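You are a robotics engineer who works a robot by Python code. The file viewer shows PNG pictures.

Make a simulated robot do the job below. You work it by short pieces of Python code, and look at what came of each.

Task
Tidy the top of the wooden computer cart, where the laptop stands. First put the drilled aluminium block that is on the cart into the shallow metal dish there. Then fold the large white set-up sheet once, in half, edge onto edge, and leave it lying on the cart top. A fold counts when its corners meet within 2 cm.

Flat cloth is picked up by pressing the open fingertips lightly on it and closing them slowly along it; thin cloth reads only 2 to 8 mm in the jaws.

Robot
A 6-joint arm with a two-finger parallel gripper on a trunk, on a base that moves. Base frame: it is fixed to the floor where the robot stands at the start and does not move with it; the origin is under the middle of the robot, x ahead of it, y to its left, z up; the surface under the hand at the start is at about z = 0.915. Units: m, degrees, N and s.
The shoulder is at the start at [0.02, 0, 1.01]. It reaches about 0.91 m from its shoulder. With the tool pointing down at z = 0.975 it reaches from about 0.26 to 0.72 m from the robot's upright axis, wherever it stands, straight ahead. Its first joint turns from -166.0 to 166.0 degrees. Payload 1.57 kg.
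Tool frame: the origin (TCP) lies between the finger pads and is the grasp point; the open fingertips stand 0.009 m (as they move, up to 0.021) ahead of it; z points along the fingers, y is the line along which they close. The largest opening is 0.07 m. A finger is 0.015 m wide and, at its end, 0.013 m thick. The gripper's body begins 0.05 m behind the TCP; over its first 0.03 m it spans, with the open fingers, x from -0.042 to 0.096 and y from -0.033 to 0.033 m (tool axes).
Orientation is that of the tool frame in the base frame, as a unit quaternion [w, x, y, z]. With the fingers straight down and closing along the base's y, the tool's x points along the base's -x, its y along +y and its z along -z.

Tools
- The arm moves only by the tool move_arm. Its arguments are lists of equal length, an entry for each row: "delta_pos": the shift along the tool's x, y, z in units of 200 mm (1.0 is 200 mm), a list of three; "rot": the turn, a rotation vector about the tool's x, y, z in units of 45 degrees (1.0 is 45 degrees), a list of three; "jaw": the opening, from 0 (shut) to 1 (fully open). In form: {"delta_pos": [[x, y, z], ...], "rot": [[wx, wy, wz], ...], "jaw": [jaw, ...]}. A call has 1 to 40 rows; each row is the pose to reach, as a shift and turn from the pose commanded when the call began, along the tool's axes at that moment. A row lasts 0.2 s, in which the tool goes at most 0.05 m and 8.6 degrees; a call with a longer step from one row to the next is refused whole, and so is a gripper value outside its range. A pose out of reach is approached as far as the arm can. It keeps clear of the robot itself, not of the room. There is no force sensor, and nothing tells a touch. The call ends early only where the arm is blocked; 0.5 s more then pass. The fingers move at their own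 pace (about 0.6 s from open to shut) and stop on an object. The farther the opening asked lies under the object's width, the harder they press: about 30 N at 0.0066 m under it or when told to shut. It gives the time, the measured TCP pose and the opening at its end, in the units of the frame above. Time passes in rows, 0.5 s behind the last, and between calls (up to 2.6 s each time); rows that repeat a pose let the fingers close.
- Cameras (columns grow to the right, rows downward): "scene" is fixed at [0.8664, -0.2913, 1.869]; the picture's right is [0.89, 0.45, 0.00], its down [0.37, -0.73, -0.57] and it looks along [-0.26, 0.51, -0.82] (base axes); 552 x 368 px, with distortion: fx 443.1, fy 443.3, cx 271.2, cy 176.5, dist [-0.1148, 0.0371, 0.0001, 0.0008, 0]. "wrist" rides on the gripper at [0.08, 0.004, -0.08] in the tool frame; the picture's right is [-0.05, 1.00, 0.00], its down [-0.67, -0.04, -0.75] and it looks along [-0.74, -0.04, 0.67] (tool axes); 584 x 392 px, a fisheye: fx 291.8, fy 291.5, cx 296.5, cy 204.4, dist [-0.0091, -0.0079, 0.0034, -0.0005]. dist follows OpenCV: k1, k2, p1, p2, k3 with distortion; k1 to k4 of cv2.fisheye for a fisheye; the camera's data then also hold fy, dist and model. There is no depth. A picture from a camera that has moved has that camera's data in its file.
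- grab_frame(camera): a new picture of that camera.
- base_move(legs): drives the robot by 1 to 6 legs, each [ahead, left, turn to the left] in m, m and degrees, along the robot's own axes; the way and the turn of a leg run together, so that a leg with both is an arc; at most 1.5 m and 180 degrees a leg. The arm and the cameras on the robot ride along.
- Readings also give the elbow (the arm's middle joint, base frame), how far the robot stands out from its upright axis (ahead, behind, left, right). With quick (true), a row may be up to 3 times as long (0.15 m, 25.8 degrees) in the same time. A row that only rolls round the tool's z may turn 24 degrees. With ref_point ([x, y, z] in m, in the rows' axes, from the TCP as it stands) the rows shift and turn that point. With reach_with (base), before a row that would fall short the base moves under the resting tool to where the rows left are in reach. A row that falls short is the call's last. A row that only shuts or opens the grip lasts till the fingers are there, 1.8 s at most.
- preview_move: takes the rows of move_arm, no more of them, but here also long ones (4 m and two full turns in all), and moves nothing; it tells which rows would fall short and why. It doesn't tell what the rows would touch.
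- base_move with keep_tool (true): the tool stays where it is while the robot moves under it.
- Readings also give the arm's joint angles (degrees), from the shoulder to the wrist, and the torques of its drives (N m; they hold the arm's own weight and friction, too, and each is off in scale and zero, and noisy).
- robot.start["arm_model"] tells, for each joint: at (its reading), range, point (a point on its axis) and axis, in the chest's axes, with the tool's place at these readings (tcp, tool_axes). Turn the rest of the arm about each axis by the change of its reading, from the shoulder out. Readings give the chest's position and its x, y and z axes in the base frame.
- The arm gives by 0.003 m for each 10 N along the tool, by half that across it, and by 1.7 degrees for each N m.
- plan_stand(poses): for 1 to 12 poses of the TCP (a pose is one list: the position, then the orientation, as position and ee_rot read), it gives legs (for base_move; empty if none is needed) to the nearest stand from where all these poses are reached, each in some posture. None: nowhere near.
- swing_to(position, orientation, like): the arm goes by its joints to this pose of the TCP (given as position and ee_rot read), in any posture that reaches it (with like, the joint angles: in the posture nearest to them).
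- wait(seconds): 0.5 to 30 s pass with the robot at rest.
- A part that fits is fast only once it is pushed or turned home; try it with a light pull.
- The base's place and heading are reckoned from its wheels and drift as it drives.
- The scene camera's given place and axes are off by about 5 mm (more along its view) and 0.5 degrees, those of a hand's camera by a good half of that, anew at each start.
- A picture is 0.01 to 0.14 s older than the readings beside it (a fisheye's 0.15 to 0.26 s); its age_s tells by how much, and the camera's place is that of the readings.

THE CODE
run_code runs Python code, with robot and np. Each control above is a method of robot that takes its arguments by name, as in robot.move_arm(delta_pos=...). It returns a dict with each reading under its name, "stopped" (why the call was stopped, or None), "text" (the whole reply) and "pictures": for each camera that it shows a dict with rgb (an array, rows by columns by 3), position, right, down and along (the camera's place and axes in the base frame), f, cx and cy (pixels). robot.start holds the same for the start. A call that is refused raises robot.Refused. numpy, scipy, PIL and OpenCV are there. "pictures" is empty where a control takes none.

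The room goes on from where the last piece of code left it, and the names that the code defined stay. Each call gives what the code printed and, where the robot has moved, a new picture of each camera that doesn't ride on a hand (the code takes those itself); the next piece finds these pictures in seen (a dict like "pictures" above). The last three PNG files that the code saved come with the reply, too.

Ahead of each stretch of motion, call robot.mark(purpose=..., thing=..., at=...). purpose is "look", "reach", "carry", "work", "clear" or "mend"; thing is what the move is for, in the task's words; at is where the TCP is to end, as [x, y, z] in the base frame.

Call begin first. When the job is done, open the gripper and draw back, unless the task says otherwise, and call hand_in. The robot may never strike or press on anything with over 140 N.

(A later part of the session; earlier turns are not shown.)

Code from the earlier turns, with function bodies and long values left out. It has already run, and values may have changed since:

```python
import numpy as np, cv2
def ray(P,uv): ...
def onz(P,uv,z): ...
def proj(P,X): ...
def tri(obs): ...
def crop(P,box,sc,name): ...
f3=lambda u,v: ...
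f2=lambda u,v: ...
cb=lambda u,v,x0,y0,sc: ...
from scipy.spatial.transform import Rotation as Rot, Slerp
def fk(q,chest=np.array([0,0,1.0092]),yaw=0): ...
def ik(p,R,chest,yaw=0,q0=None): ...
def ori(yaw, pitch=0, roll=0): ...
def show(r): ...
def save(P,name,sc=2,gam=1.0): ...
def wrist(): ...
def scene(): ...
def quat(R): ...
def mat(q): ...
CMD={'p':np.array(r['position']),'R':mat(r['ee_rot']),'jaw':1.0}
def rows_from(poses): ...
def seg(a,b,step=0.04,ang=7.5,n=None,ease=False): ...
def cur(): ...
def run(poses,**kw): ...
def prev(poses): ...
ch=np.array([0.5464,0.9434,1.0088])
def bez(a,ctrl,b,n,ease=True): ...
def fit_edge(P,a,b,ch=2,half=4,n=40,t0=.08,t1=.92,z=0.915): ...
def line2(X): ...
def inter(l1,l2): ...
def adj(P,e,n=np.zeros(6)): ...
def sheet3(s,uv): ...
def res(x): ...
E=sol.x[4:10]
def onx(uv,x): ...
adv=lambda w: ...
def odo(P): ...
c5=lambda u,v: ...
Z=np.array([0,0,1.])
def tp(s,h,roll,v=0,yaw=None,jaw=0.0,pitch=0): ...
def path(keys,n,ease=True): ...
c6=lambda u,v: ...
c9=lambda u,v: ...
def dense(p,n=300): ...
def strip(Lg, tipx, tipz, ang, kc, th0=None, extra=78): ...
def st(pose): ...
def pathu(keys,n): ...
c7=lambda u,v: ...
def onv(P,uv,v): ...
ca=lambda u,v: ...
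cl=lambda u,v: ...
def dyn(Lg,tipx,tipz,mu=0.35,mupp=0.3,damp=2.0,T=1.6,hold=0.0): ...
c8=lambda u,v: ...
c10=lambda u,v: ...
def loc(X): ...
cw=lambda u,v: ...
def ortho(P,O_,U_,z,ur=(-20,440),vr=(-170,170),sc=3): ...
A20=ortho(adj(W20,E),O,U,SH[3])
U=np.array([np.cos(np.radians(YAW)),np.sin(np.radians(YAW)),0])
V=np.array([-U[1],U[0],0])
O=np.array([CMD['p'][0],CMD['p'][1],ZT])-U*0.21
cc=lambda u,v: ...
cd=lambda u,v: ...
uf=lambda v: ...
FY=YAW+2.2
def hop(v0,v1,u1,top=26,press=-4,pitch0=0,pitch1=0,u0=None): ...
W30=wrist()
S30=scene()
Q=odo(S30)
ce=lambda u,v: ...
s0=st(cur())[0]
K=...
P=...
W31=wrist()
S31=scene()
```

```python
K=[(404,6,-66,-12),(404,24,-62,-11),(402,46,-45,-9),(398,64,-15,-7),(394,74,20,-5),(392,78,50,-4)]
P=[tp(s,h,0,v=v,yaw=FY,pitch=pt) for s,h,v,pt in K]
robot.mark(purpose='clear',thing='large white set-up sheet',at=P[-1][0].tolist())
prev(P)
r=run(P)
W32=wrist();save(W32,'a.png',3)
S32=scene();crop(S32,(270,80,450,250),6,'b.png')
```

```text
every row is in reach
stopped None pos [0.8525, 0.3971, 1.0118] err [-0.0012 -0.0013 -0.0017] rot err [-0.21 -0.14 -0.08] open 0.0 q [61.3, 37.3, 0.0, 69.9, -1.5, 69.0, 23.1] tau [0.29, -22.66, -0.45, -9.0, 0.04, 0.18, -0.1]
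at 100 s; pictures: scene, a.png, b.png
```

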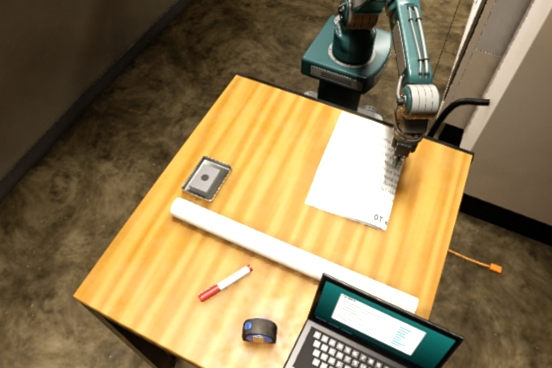

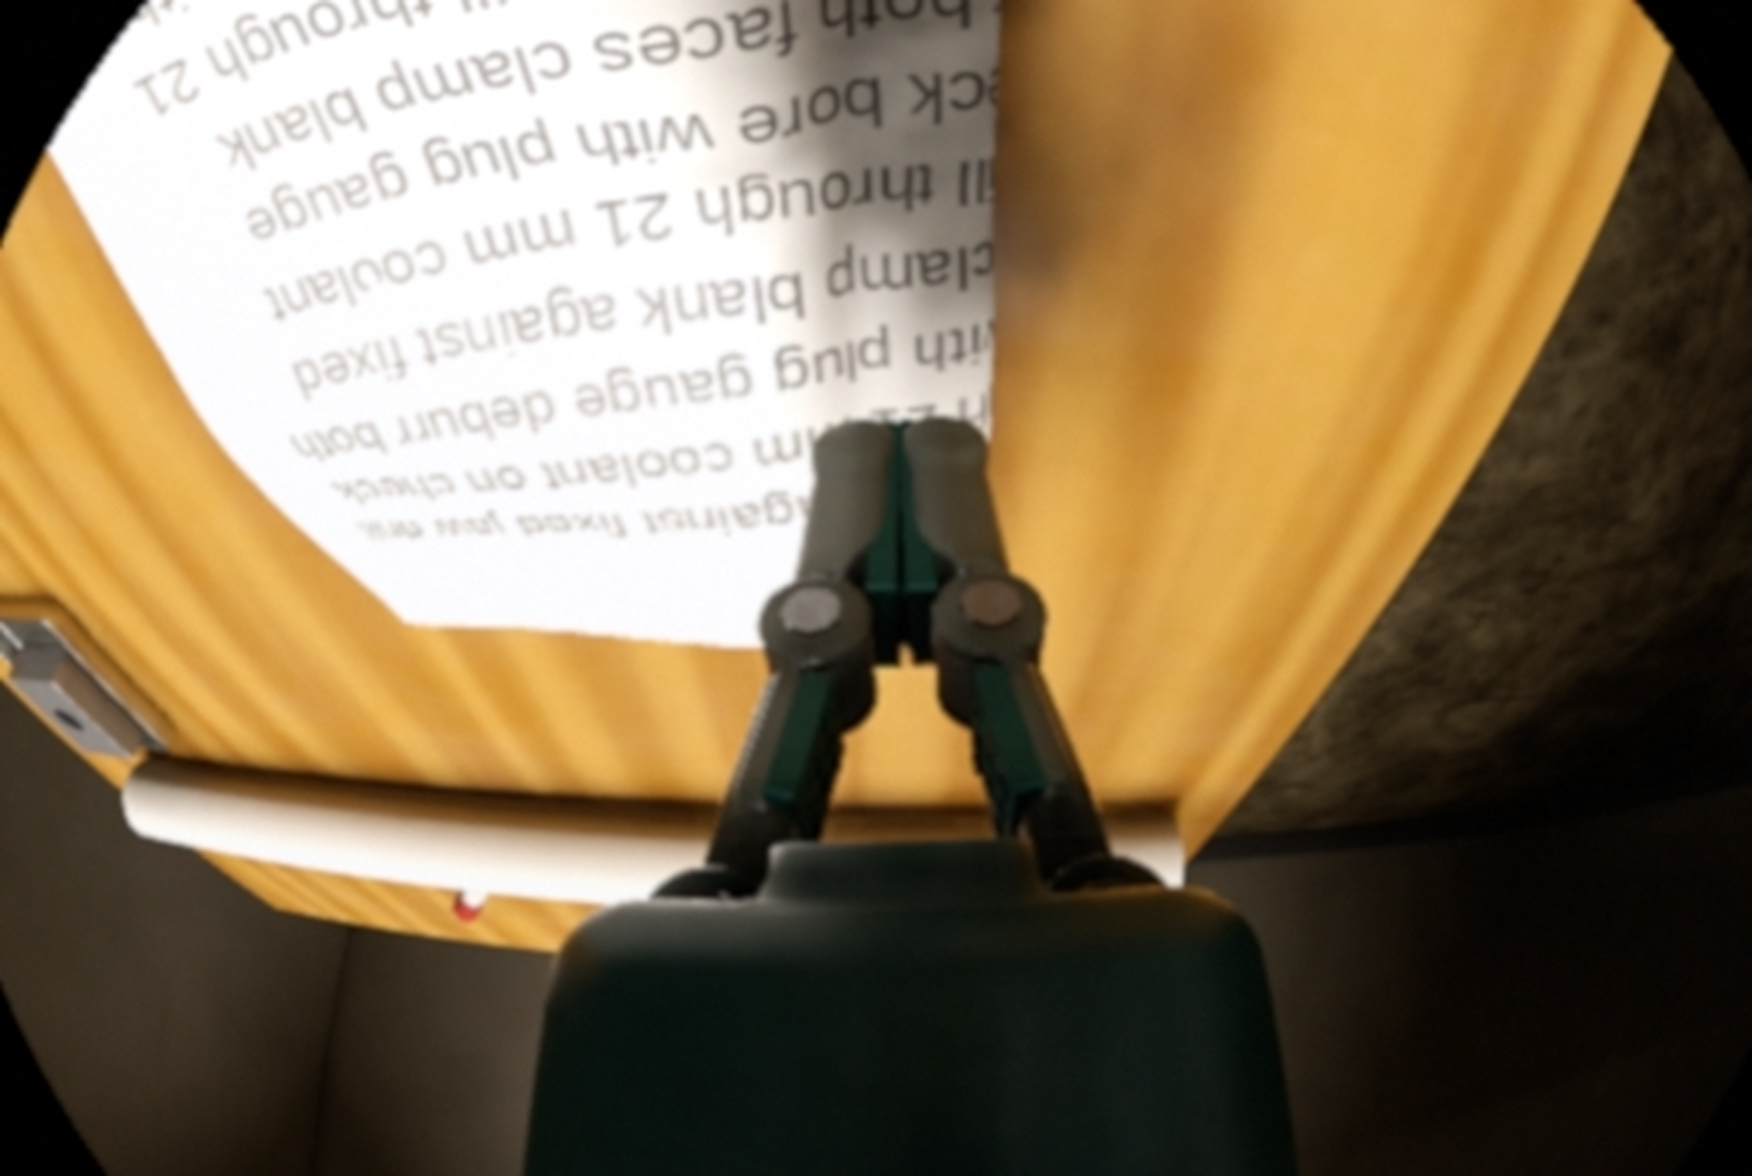

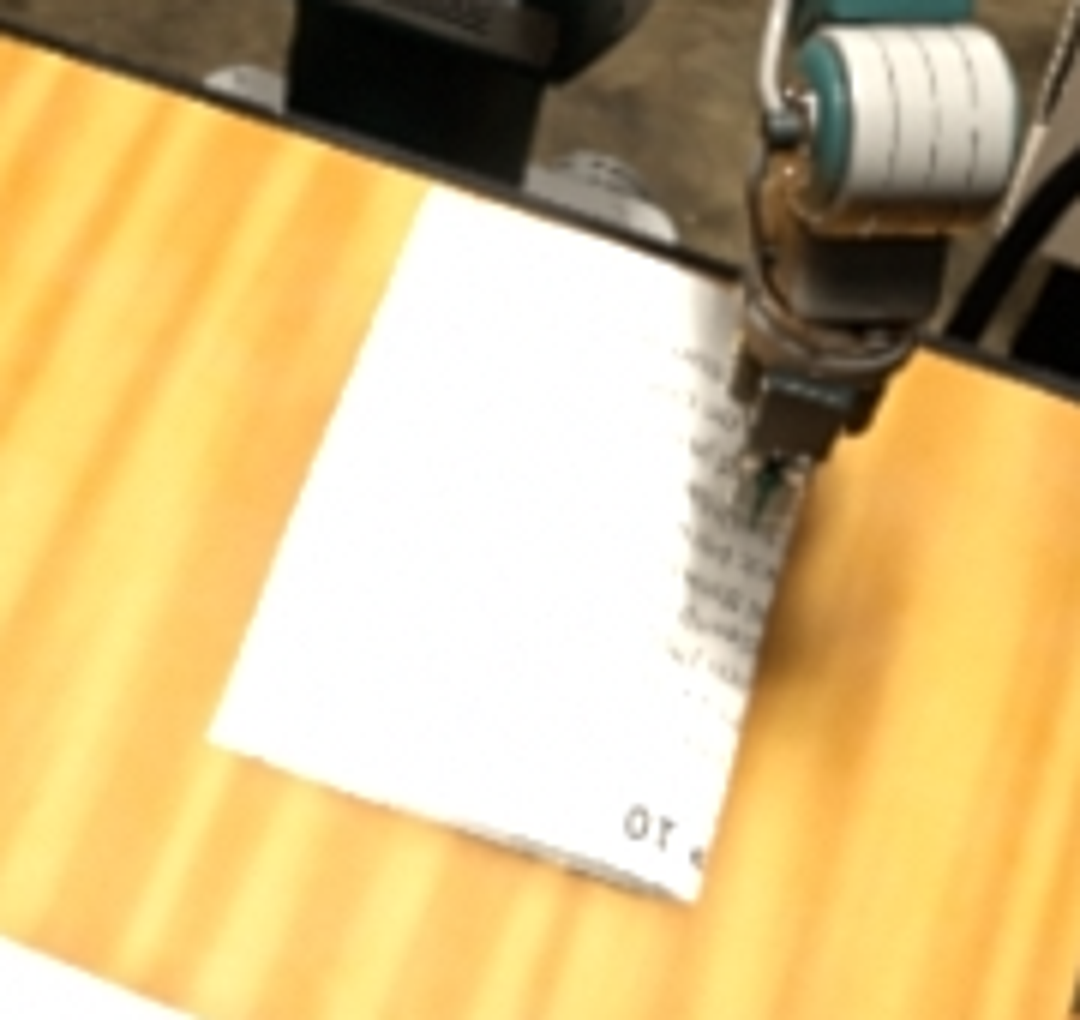

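```python
Q=odo(S32);Wq=adj(W32,E)
CR,FRt=onz(Q,[ce(207,742),ce(695,905)],0.917);print(loc([CR,FRt]),np.linalg.norm(CR-FRt))
e1=(FRt-CR)/np.linalg.norm(FRt-CR);e2=np.array([-e1[1],e1[0],0]);C00=CR+e1*0.001+e2*0.001
print('yaw',np.degrees(np.arctan2(e1[1],e1[0])))
# material coords from the rectified picture A20 (px) -> mm
def m(x,y): return np.array([(x-695)/3/1.012+210,(520-y)/3/1.012])
feats={'21 end':((165,322),(135,82)),'blank k':((205,390),(220,140)),'gauge e':((195,435),(248,220)),'coolant t':((182,508),(265,290)),'fixed d':((177,575),(295,385)),'both h':((140,630),(292,440)),'check k':((148,692),(335,488)),'drill l':((132,755),(362,530)),
'faces s':((480,378),(598,50)),'with h':((455,442),(585,148)),'21 1':((430,505),(600,220)),'against t':((290,570),(415,355)),'bore e':((537,440),(742,122)),'through h':((502,505),(700,205)),'clamp p':((577,570),(830,280)),'plug g':((530,632),(778,372)),'ll':((678,505),(972,185)),'with w':((690,635),(985,350))}
for k,(a_,b_) in feats.items():
    mu_,mv_=m(*a_);d=ray(Wq,f3(*b_))[0];Xp=C00+e1*mu_/1000+e2*(mv_+148.5)/1000
    t=((Xp-Wq['position'])[:2]@d[:2])/(d[:2]@d[:2]);X=Wq['position']+t*d
    print('%10s'%k,round(mu_),round(mv_),'h',round((X[2]-0.9135)*1000),'res',((X-Xp)[:2]*1000).round(0))
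for z in (0.92,0.94,0.96,0.98):
    X=onz(Q,ce(432,187),z)[0]-C00;print(z,X@e1*1000,X@e2*1000)
crop(S32,(310,95,410,160),12,'a.png');crop(S32,(295,180,400,240),12,'b.png')
```

```text
[[210. -90.   2.]
 [420. -87.   2.]] 0.21038974781392225
yaw 4.34320902329961
    21 end 35 65 h 29 res [-1.  4.]
   blank k 49 43 h 24 res [-1.  4.]
   gauge e 45 28 h 23 res [ 1. -1.]
 coolant t 41 4 h 21 res [-2.  3.]
   fixed d 39 -18 h 26 res [-0.  1.]
    both h 27 -36 h 24 res [-1.  1.]
   check k 30 -57 h 22 res [-1.  1.]
   drill l 25 -77 h 17 res [ 0. -0.]
   faces s 139 47 h 39 res [ 0. -0.]
    with h 131 26 h 30 res [-1.  1.]
      21 1 123 5 h 14 res [ 1. -1.]
 against t 77 -16 h 25 res [-0.  0.]
    bore e 158 26 h 27 res [-0.  0.]
 through h 146 5 h 16 res [-1.  0.]
   clamp p 171 -16 h 12 res [-2.  0.]
    plug g 156 -37 h 16 res [ 0. -0.]
        ll 204 5 h 9 res [-6. -2.]
    with w 208 -38 h 8 res [-6. -1.]
0.92 -2.828307749500598 336.7982446195433
0.94 0.11992377056899409 317.68811453179757
0.96 3.068155290638795 298.57798444405165
0.98 6.01638681070849 279.4678543563058
at 100 s; pictures: a.png, b.png
```

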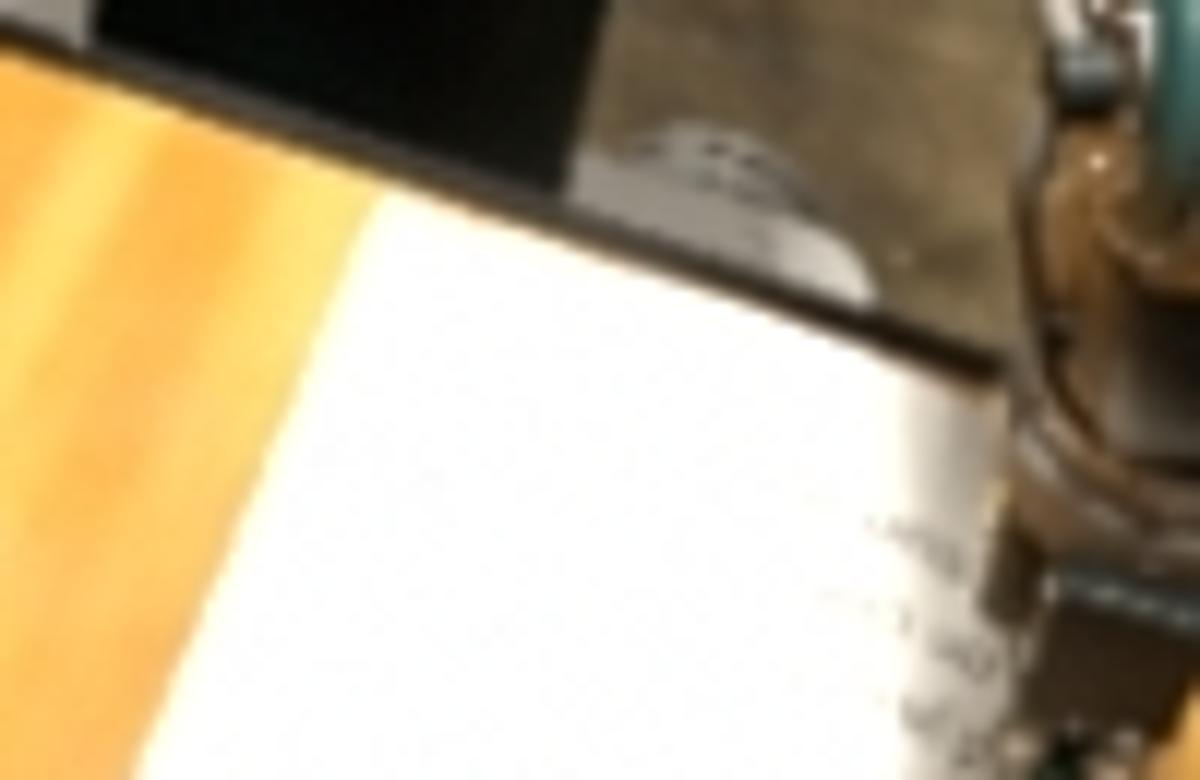

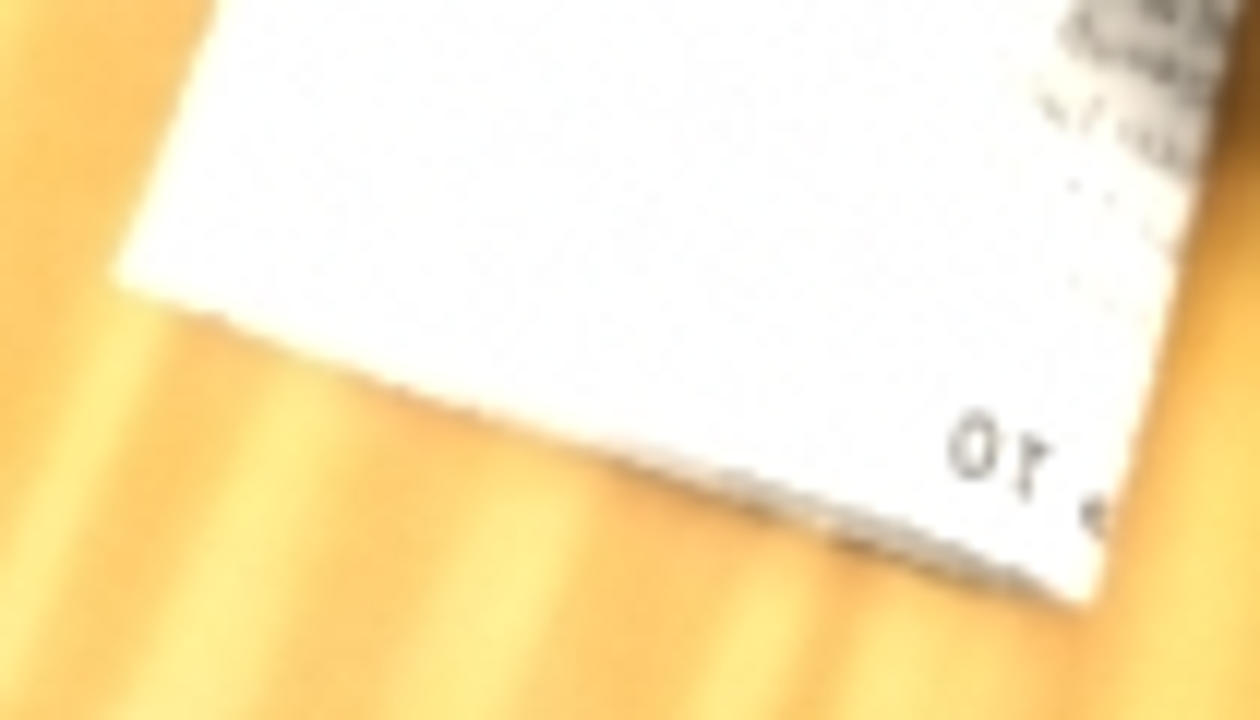

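```python
def mat2loc(mu_,mv_):
    X=C00+e1*mu_/1000+e2*(mv_+148.5)/1000-O;return X@U*1000,X@V*1000
u1,v1=mat2loc(163,28);print(u1,v1)
FY=4.4
s0,h0,v0=st(cur())
K=[(s0-6,h0-8,v0+12,-3),(u1+4,58,v1-10,-1),(u1,44,v1,0),(u1,30,v1,0),(u1,17,v1,0),(u1,6,v1,0),(u1,-1,v1,0),(u1,-5,v1,0),(u1,-5,v1,0)]
P=[tp(s,h,0,v=v,yaw=FY,pitch=pt) for s,h,v,pt in K]
robot.mark(purpose='work',thing='large white set-up sheet',at=P[-1][0].tolist())
r=run(P)
W33=wrist();save(W33,'a.png',2)
S33=scene();crop(S33,(270,80,450,250),6,'b.png')
```

```text
371.1937341490504 90.08817087434547
stopped None pos [0.829, 0.4362, 0.9358] err [-0.0017  0.0005  0.0053] rot err [-0.31 -0.34  0.22] open 0.0 q [62.1, 36.1, 0.0, 84.9, 0.1, 58.6, 22.8] tau [-0.54, -13.92, -0.49, -3.95, 0.1, 0.05, -0.05]
at 102 s; pictures: scene, a.png, b.png
```

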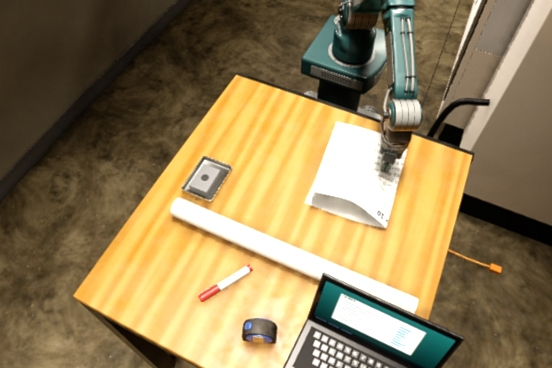

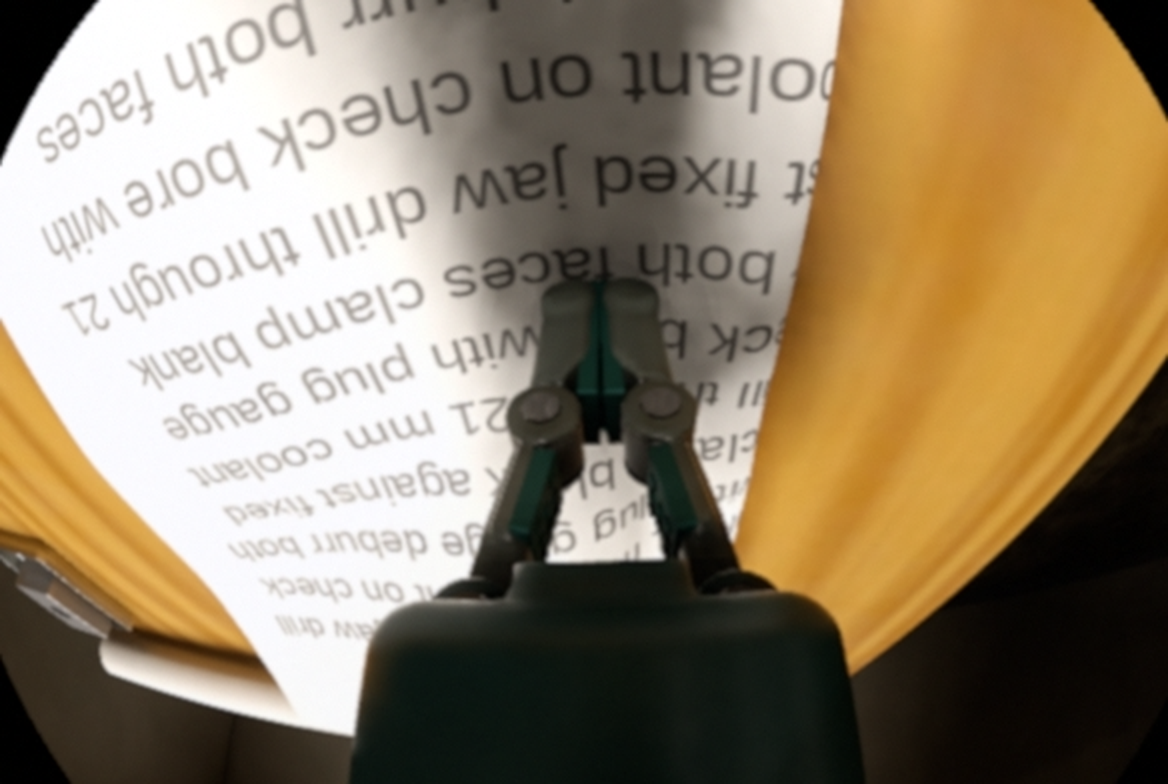

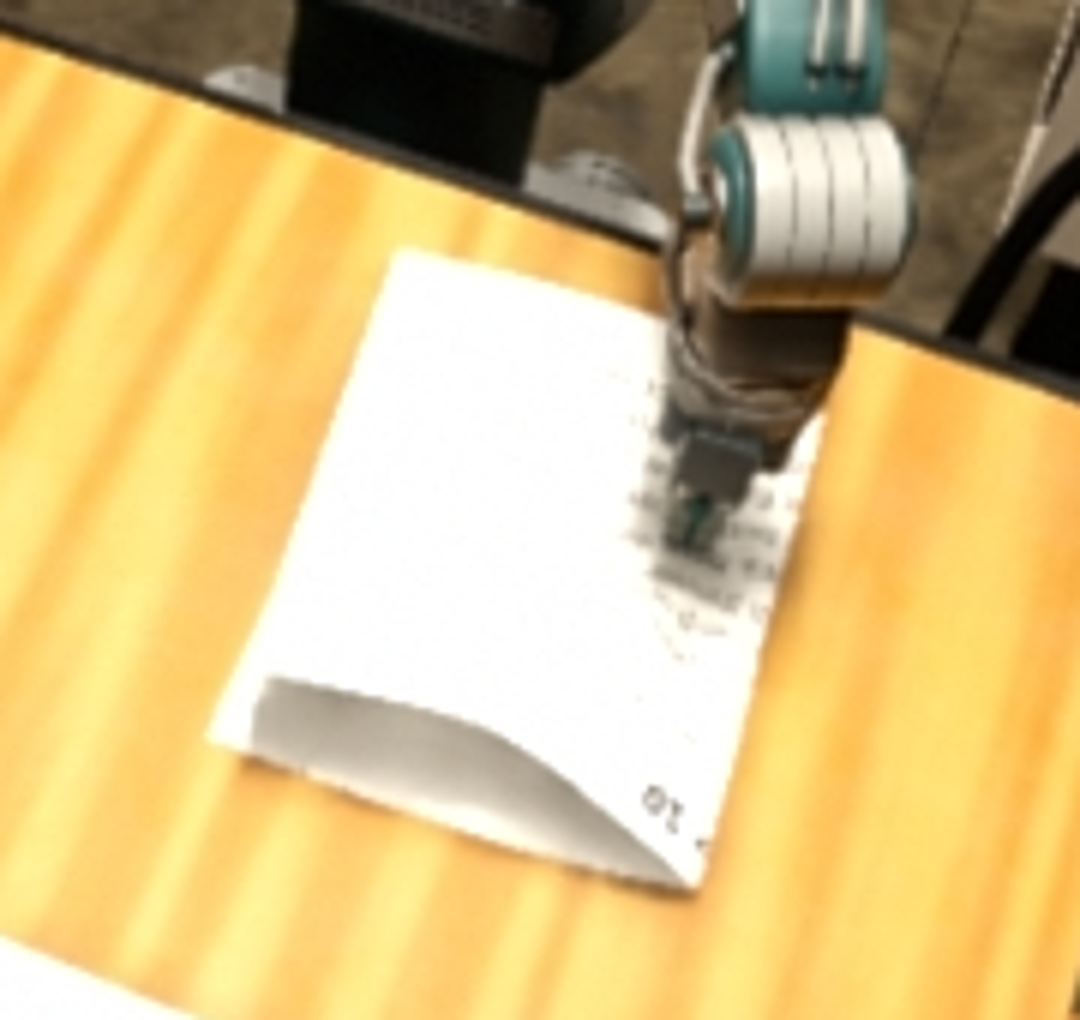

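```python
K=[(u1,4,v1),(u1,20,v1),(u1,42,v1+3),(u1,62,v1+8),(u1,72,v1+14)]
P=[tp(s,h,0,v=v,yaw=FY) for s,h,v in K]
robot.mark(purpose='clear',thing='large white set-up sheet',at=P[-1][0].tolist())
r=run(P)
W34=wrist();save(W34,'a.png',3)
S34=scene();crop(S34,(270,80,450,250),6,'b.png')
```

```text
stopped None pos [0.8272, 0.4486, 1.0063] err [-0.0027 -0.0011 -0.0012] rot err [-0.16 -0.17  0.22] open 0.0 q [61.6, 30.1, 0.0, 82.9, 0.1, 66.8, 23.3] tau [0.0, -20.31, -0.54, -8.78, 0.05, 0.28, -0.1]
at 104 s; pictures: scene, a.png, b.png
```

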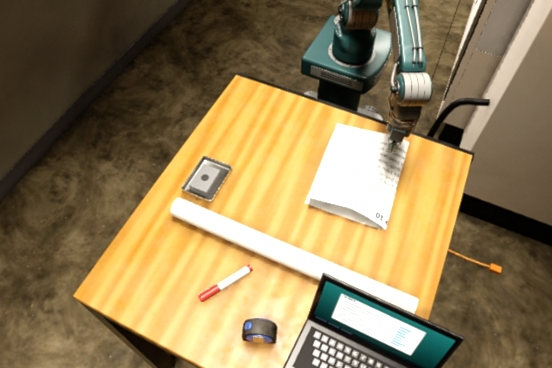

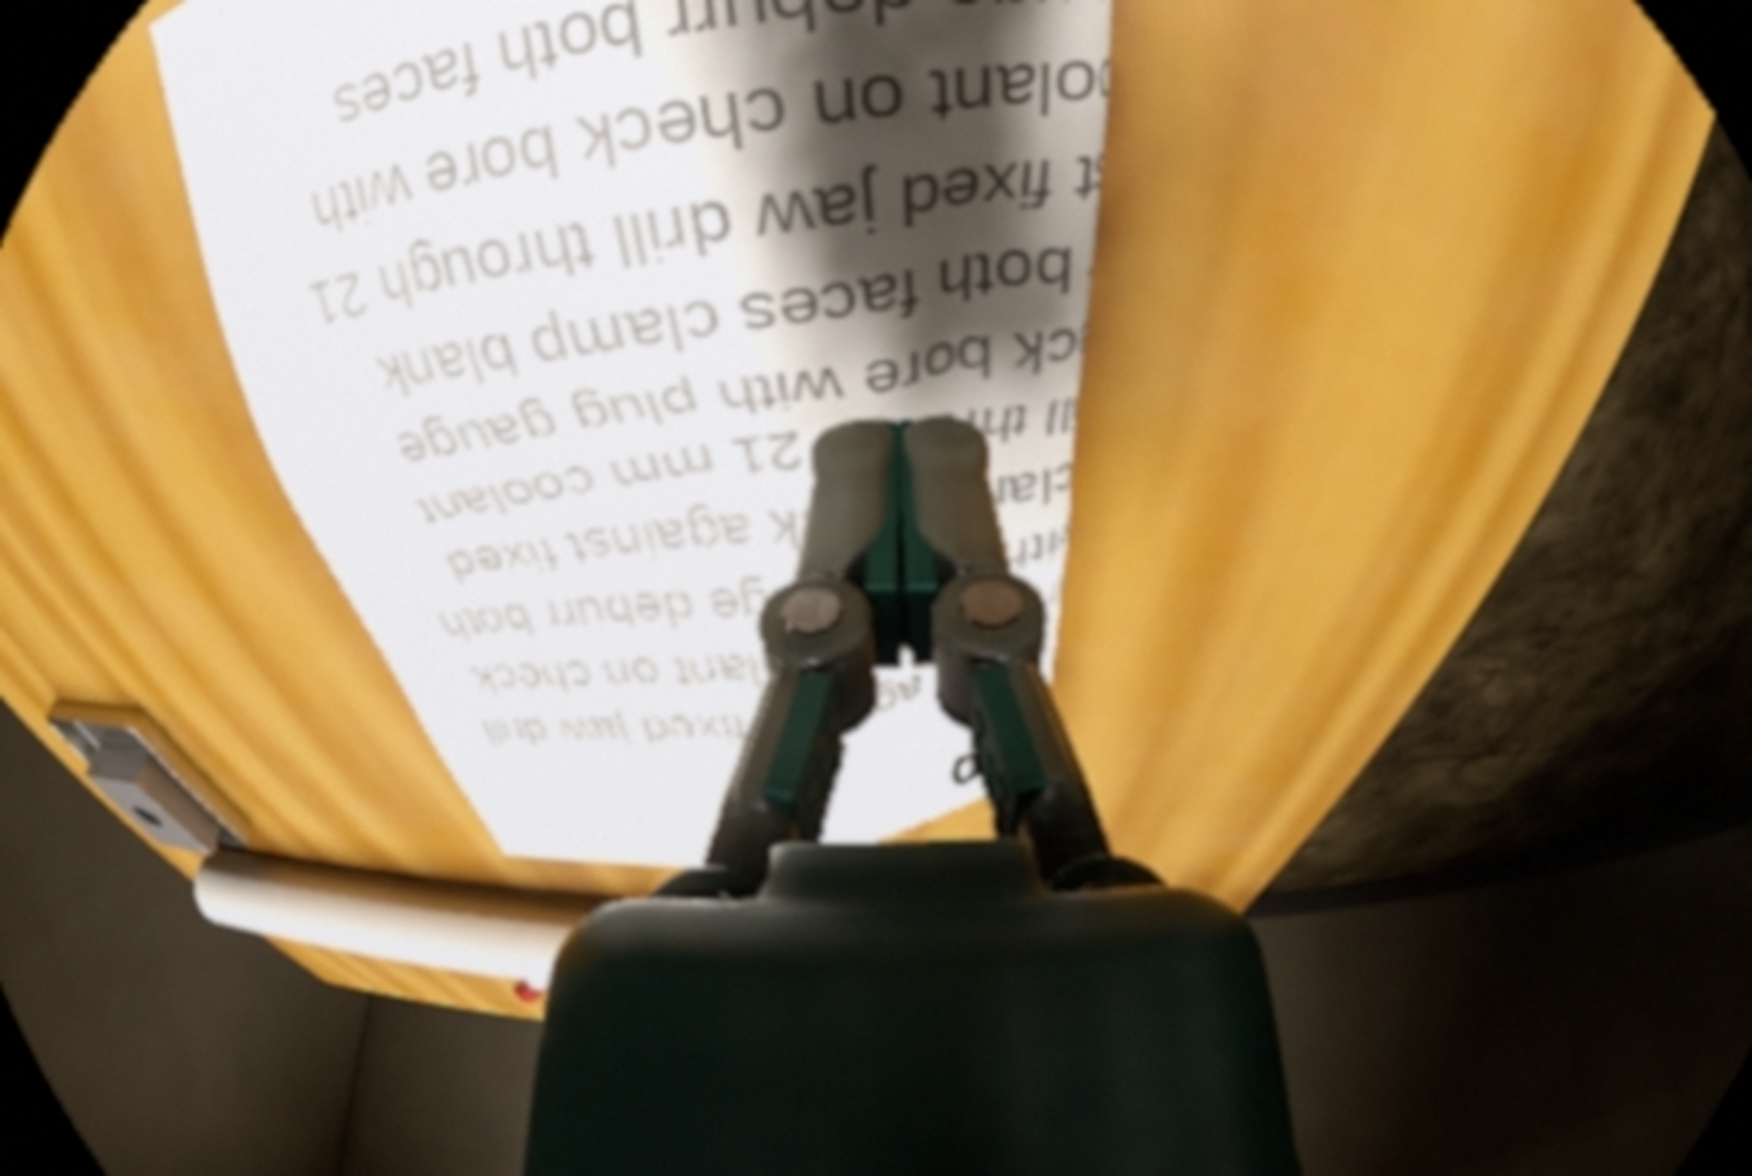

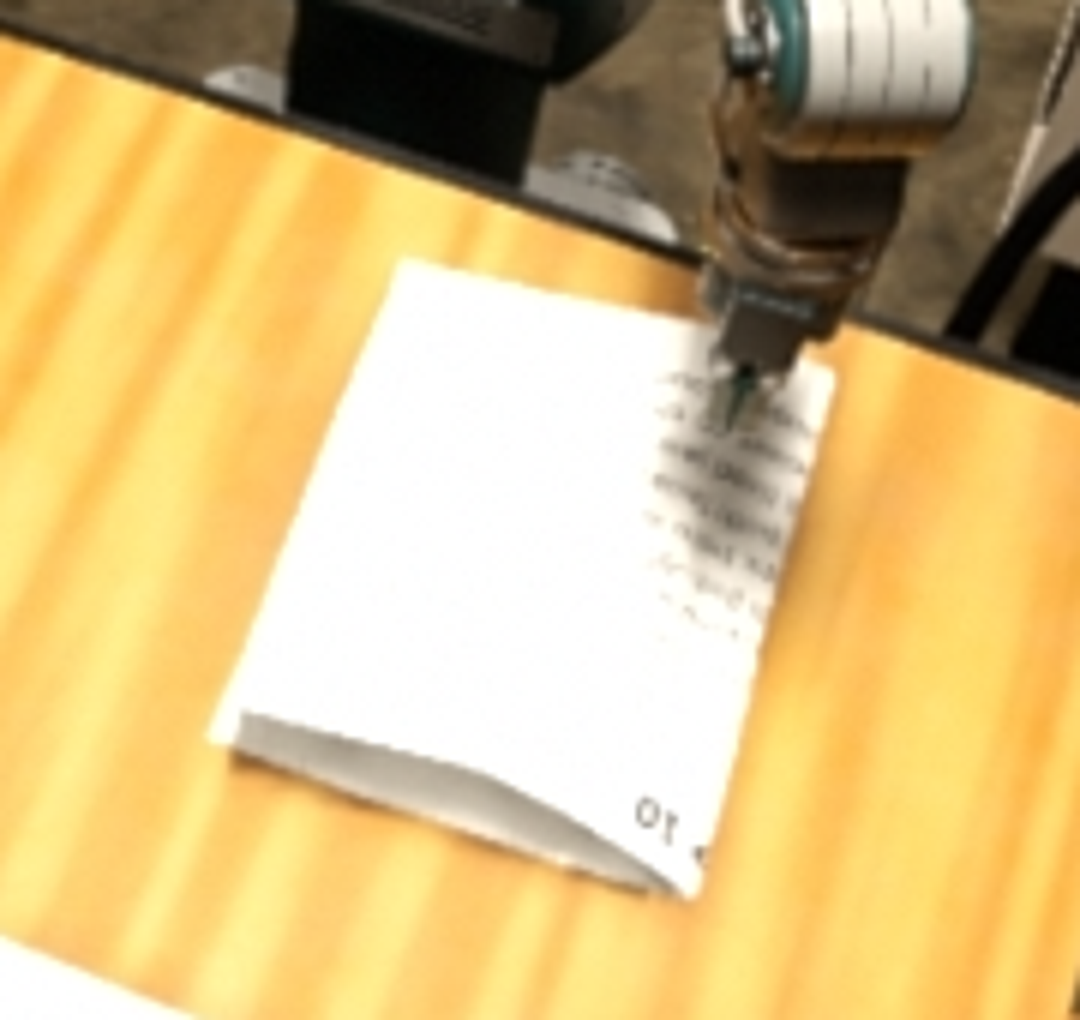

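```python
Q=odo(S34);Wq=adj(W34,E)
print('topR',(lambda x:(x[0]-C00)@np.c_[e1,e2,Z]*1000)(tri([(Q,ce(222,707)),(Wq,f3(503,855))])),'topL',(lambda x:(x[0]-C00)@np.c_[e1,e2,Z]*1000)(tri([(Q,ce(400,257)),(Wq,f3(148,25))])))
print('botR',(onz(Q,ce(207,738),0.917)[0]-C00)@np.c_[e1,e2]*1000,'foldL',(onz(Q,ce(836,372),0.917)[0]-C00)@np.c_[e1,e2]*1000,'foldR',(onz(Q,ce(695,897),0.917)[0]-C00)@np.c_[e1,e2]*1000)
# dense: warp the flat view to material coordinates and match patches in the present view
def hmap(W,guess_h=15,ms=None):
    Wq=adj(W,E);gray=cv2.cvtColor(W['rgb'],cv2.COLOR_RGB2GRAY).astype(np.float32)
    gray=gray/cv2.GaussianBlur(gray,(0,0),6)
    ref=cv2.cvtColor(A20,cv2.COLOR_RGB2GRAY).astype(np.float32);ref=ref/cv2.GaussianBlur(ref,(0,0),12)
    out={}
    for mv_ in (66,46,26,5,-16,-37,-57,-78):
        row=[]
        for mu_ in (50,75,100,125,150,172,194):
            du,dv=np.meshgrid(np.arange(-14,14.1,1),np.arange(-9,9.1,1))
            T=cv2.remap(ref,((mu_+du-210)*3*1.012+695).astype(np.float32),(520-(mv_+dv)*3*1.012).astype(np.float32),cv2.INTER_LINEAR);T=T-T.mean()
            best=(-1,0)
            for h in np.arange(0,60,1.5):
              for su in (-3,-1.5,0,1.5,3):
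                X=C00+(mu_+su+du[...,None])*e1/1000+(mv_+148.5+dv[...,None])*e2/1000;X[...,2]=0.9135+h/1000
                uv=proj(Wq,X.reshape(-1,3)).reshape(*du.shape,2).astype(np.float32)
                I=cv2.remap(gray,uv[...,0],uv[...,1],cv2.INTER_LINEAR);I=I-I.mean()
                c=(I*T).sum()/(np.linalg.norm(I)*np.linalg.norm(T)+1e-9)
                if c>best[0]:best=(c,h)
            row.append('%3d'%best[1]+('  ' if best[0]>0.5 else '? '))
        print('%4d'%mv_,''.join(row))
print('W34');hmap(W34);print('W32');hmap(W32)
```

```text
topR [ 4.4693 -5.4045 37.5323] topL [ -3.7614 290.1473  -2.9603]
botR [-1.6516  0.8551] foldL [206.4305 298.4044] foldR [208.5178   2.5954]
W34
code63:9: RuntimeWarning: invalid value encountered in divide
  ref=cv2.cvtColor(A20,cv2.COLOR_RGB2GRAY).astype(np.float32);ref=ref/cv2.GaussianBlur(ref,(0,0),12)
  66  37?  36?  31?  31   27?  43?  36? 
  46  33?  33?  31   28   27   15?  13? 
  26   0?  28?  28   25   22   13?  12? 
   5   1?  25   21   18   16?  13?   9? 
 -16   1   22   22   25   30?  55?  30? 
 -37   4   25   25   21   57   45?   7? 
 -57  31   49   58?  58?  45   54?  21? 
 -78  15?  12?  55?   1?  51    1?   1? 
W32
  66  31?  15?  19?  49?   0?   0?   0? 
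  46  28?  37?  28?  42?   0?   0?   0? 
  26  25?  25   25   24   28   58?  57? 
   5  25   24   21   18   16   46?  46? 
 -16  27   24   22   19    7?  10?  40? 
 -37  27   27   24   22?  57?  43?  10? 
 -57  24   24   25?  13?  52?  18?  18? 
 -78  19   21?  31?  39?   1?  39?  40?
at 104 s; pictures: none, as the robot has not moved
```

```python
CMD['p']=CMD['p']+np.array([-0.002,-0.0005,-0.0005]);CMD['R']=Rot.from_rotvec(np.radians([-0.2,-0.2,0.15])).as_matrix()@CMD['R']
u2,v2=mat2loc(166,4);print(u2,v2)
s0,h0,v0=st(cur());JW=0.028/0.07
P=[]
for i in range(1,7):
    t=i/6;P.append(tp(s0+(u2-s0)*t,h0+(42-h0)*t**2,0,v=v0+(v2-v0)*t,yaw=FY-90*t,jaw=JW*min(1,t*1.5)))
P=[tp(s0+(u2-s0)*t,h0+(40-h0)*t**2,0,v=v0+(v2-v0)*t,yaw=FY-90*t,jaw=JW*min(1,np.ceil(t*8)/4)) for t in np.arange(1,12)/11]
P+=[tp(u2,h,0,v=v2,yaw=FY-90,jaw=JW) for h in (27,15,5,-2,-6,-7)]
robot.mark(purpose='work',thing='large white set-up sheet',at=P[-1][0].tolist())
prev(P)
r=run(P)
W35=wrist();save(W35,'a.png',3)
S35=scene();crop(S35,(270,80,450,250),6,'b.png')
```

```text
374.58840028403165 66.14080688930504
every row is in reach
stopped None pos [0.8351, 0.4121, 0.9368] err [-0.0004  0.0001  0.0083] rot err [ 0.    0.   -0.04] open 0.0288 q [62.5, 40.0, 0.0, 78.0, 0.0, 62.0, 112.6] tau [-0.26, -13.92, -0.61, -3.73, 0.1, -0.01, -0.08]
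at 107 s; pictures: scene, a.png, b.png
```

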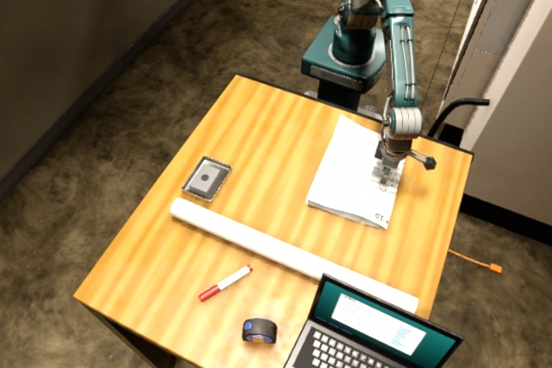

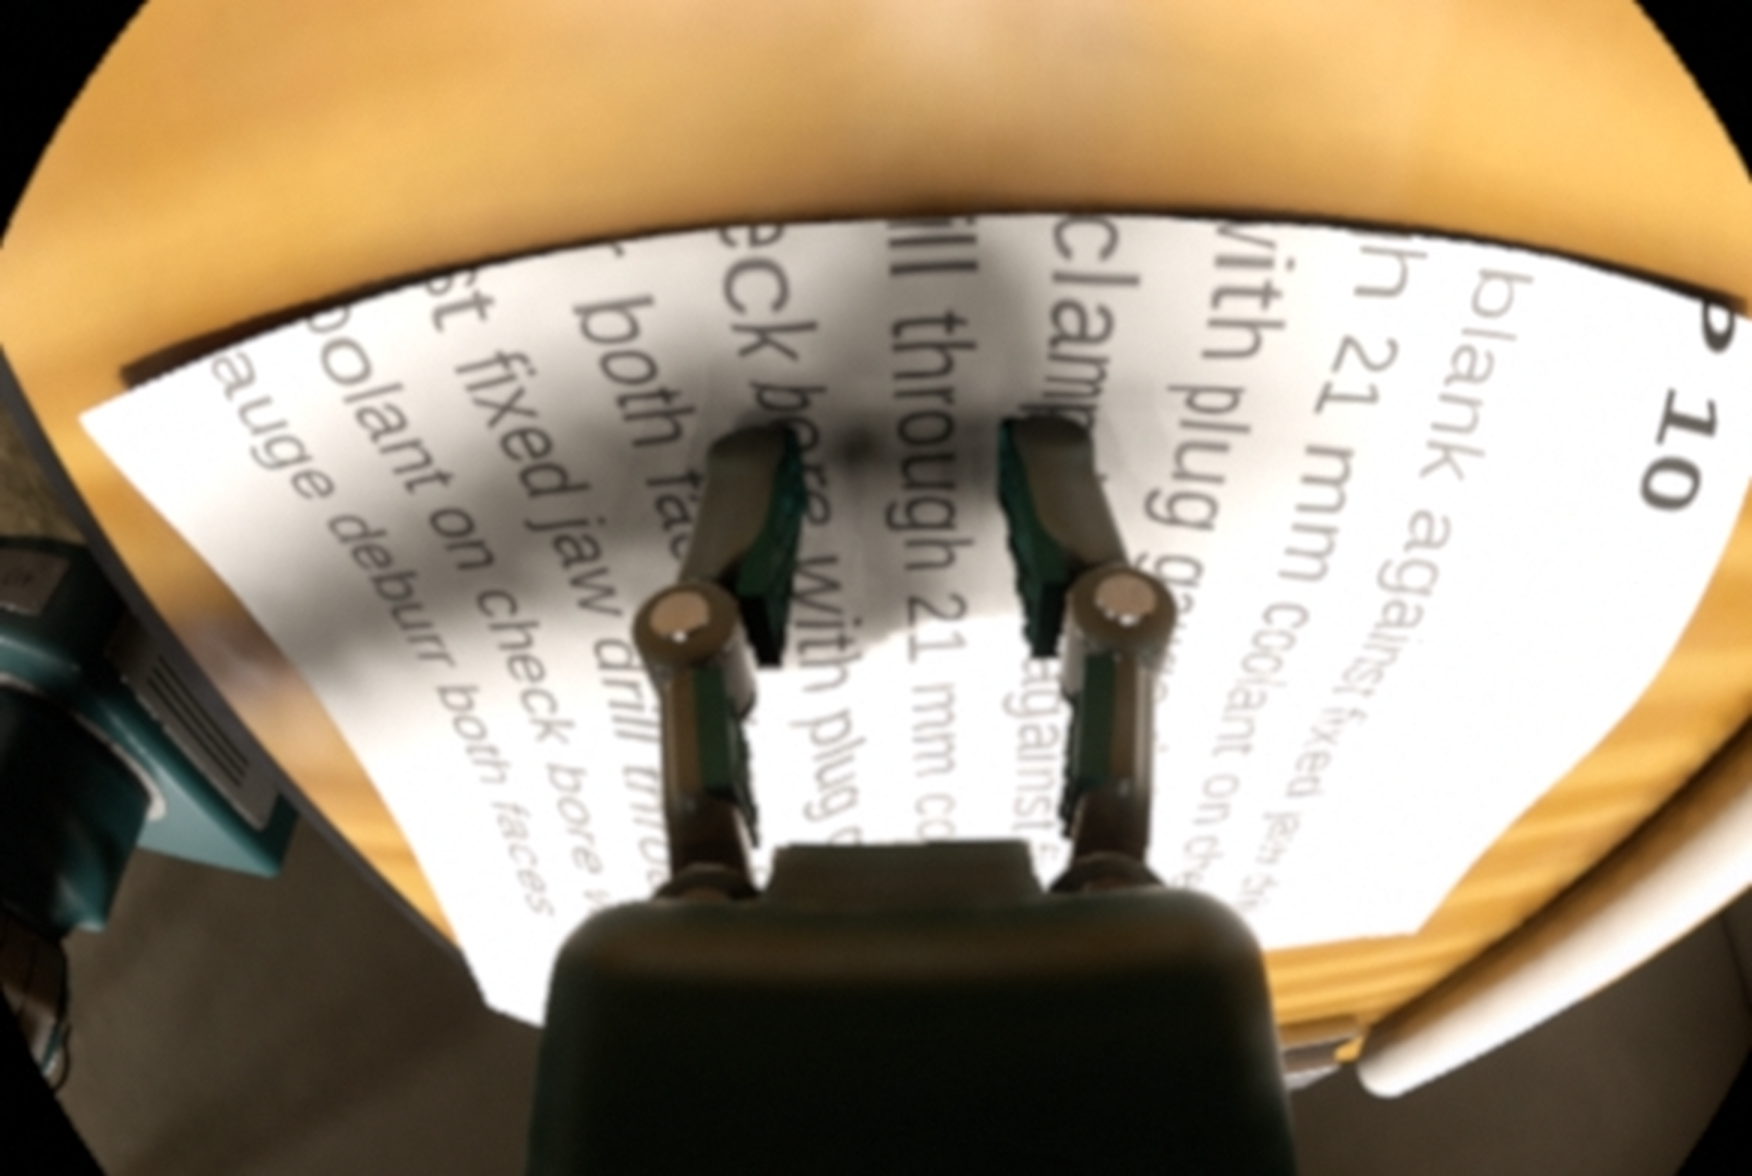

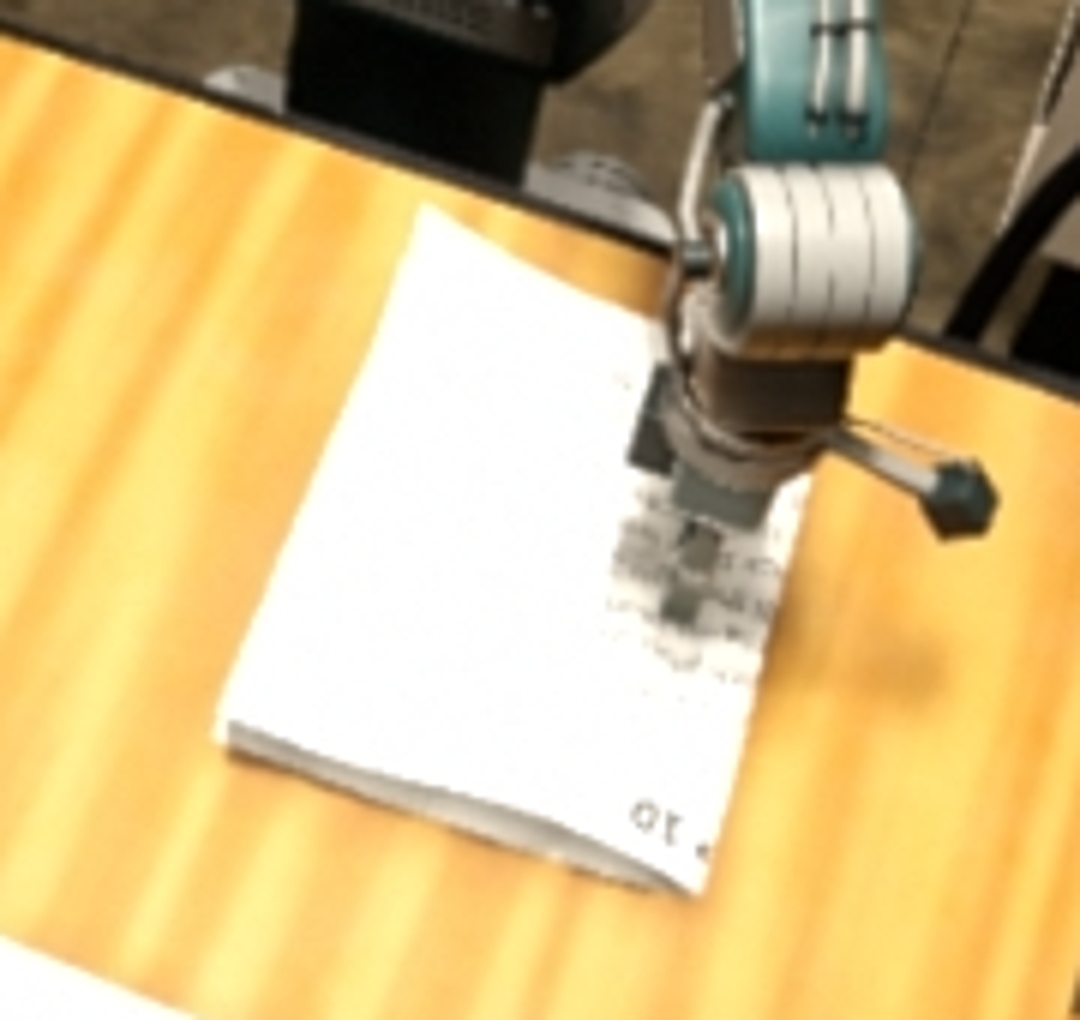

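```python
P=[tp(s,h,0,v=v2,yaw=FY-90,jaw=JW) for s,h in [(u2,2),(u2,16),(u2-3,34),(u2-10,48),(u2-20,54)]]
robot.mark(purpose='clear',thing='large white set-up sheet',at=P[-1][0].tolist())
r=run(P)
W36=wrist();save(W36,'a.png',3)
S36=scene();crop(S36,(270,80,450,250),6,'b.png')
```

```text
stopped None pos [0.8151, 0.4112, 0.9898] err [-0.0005  0.0004  0.0003] rot err [ 0.11  0.12 -0.04] open 0.028 q [64.3, 35.5, 0.0, 76.8, 0.0, 67.9, 110.8] tau [-0.41, -21.75, -0.39, -8.87, -0.09, 0.26, -0.01]
at 109 s; pictures: scene, a.png, b.png
```

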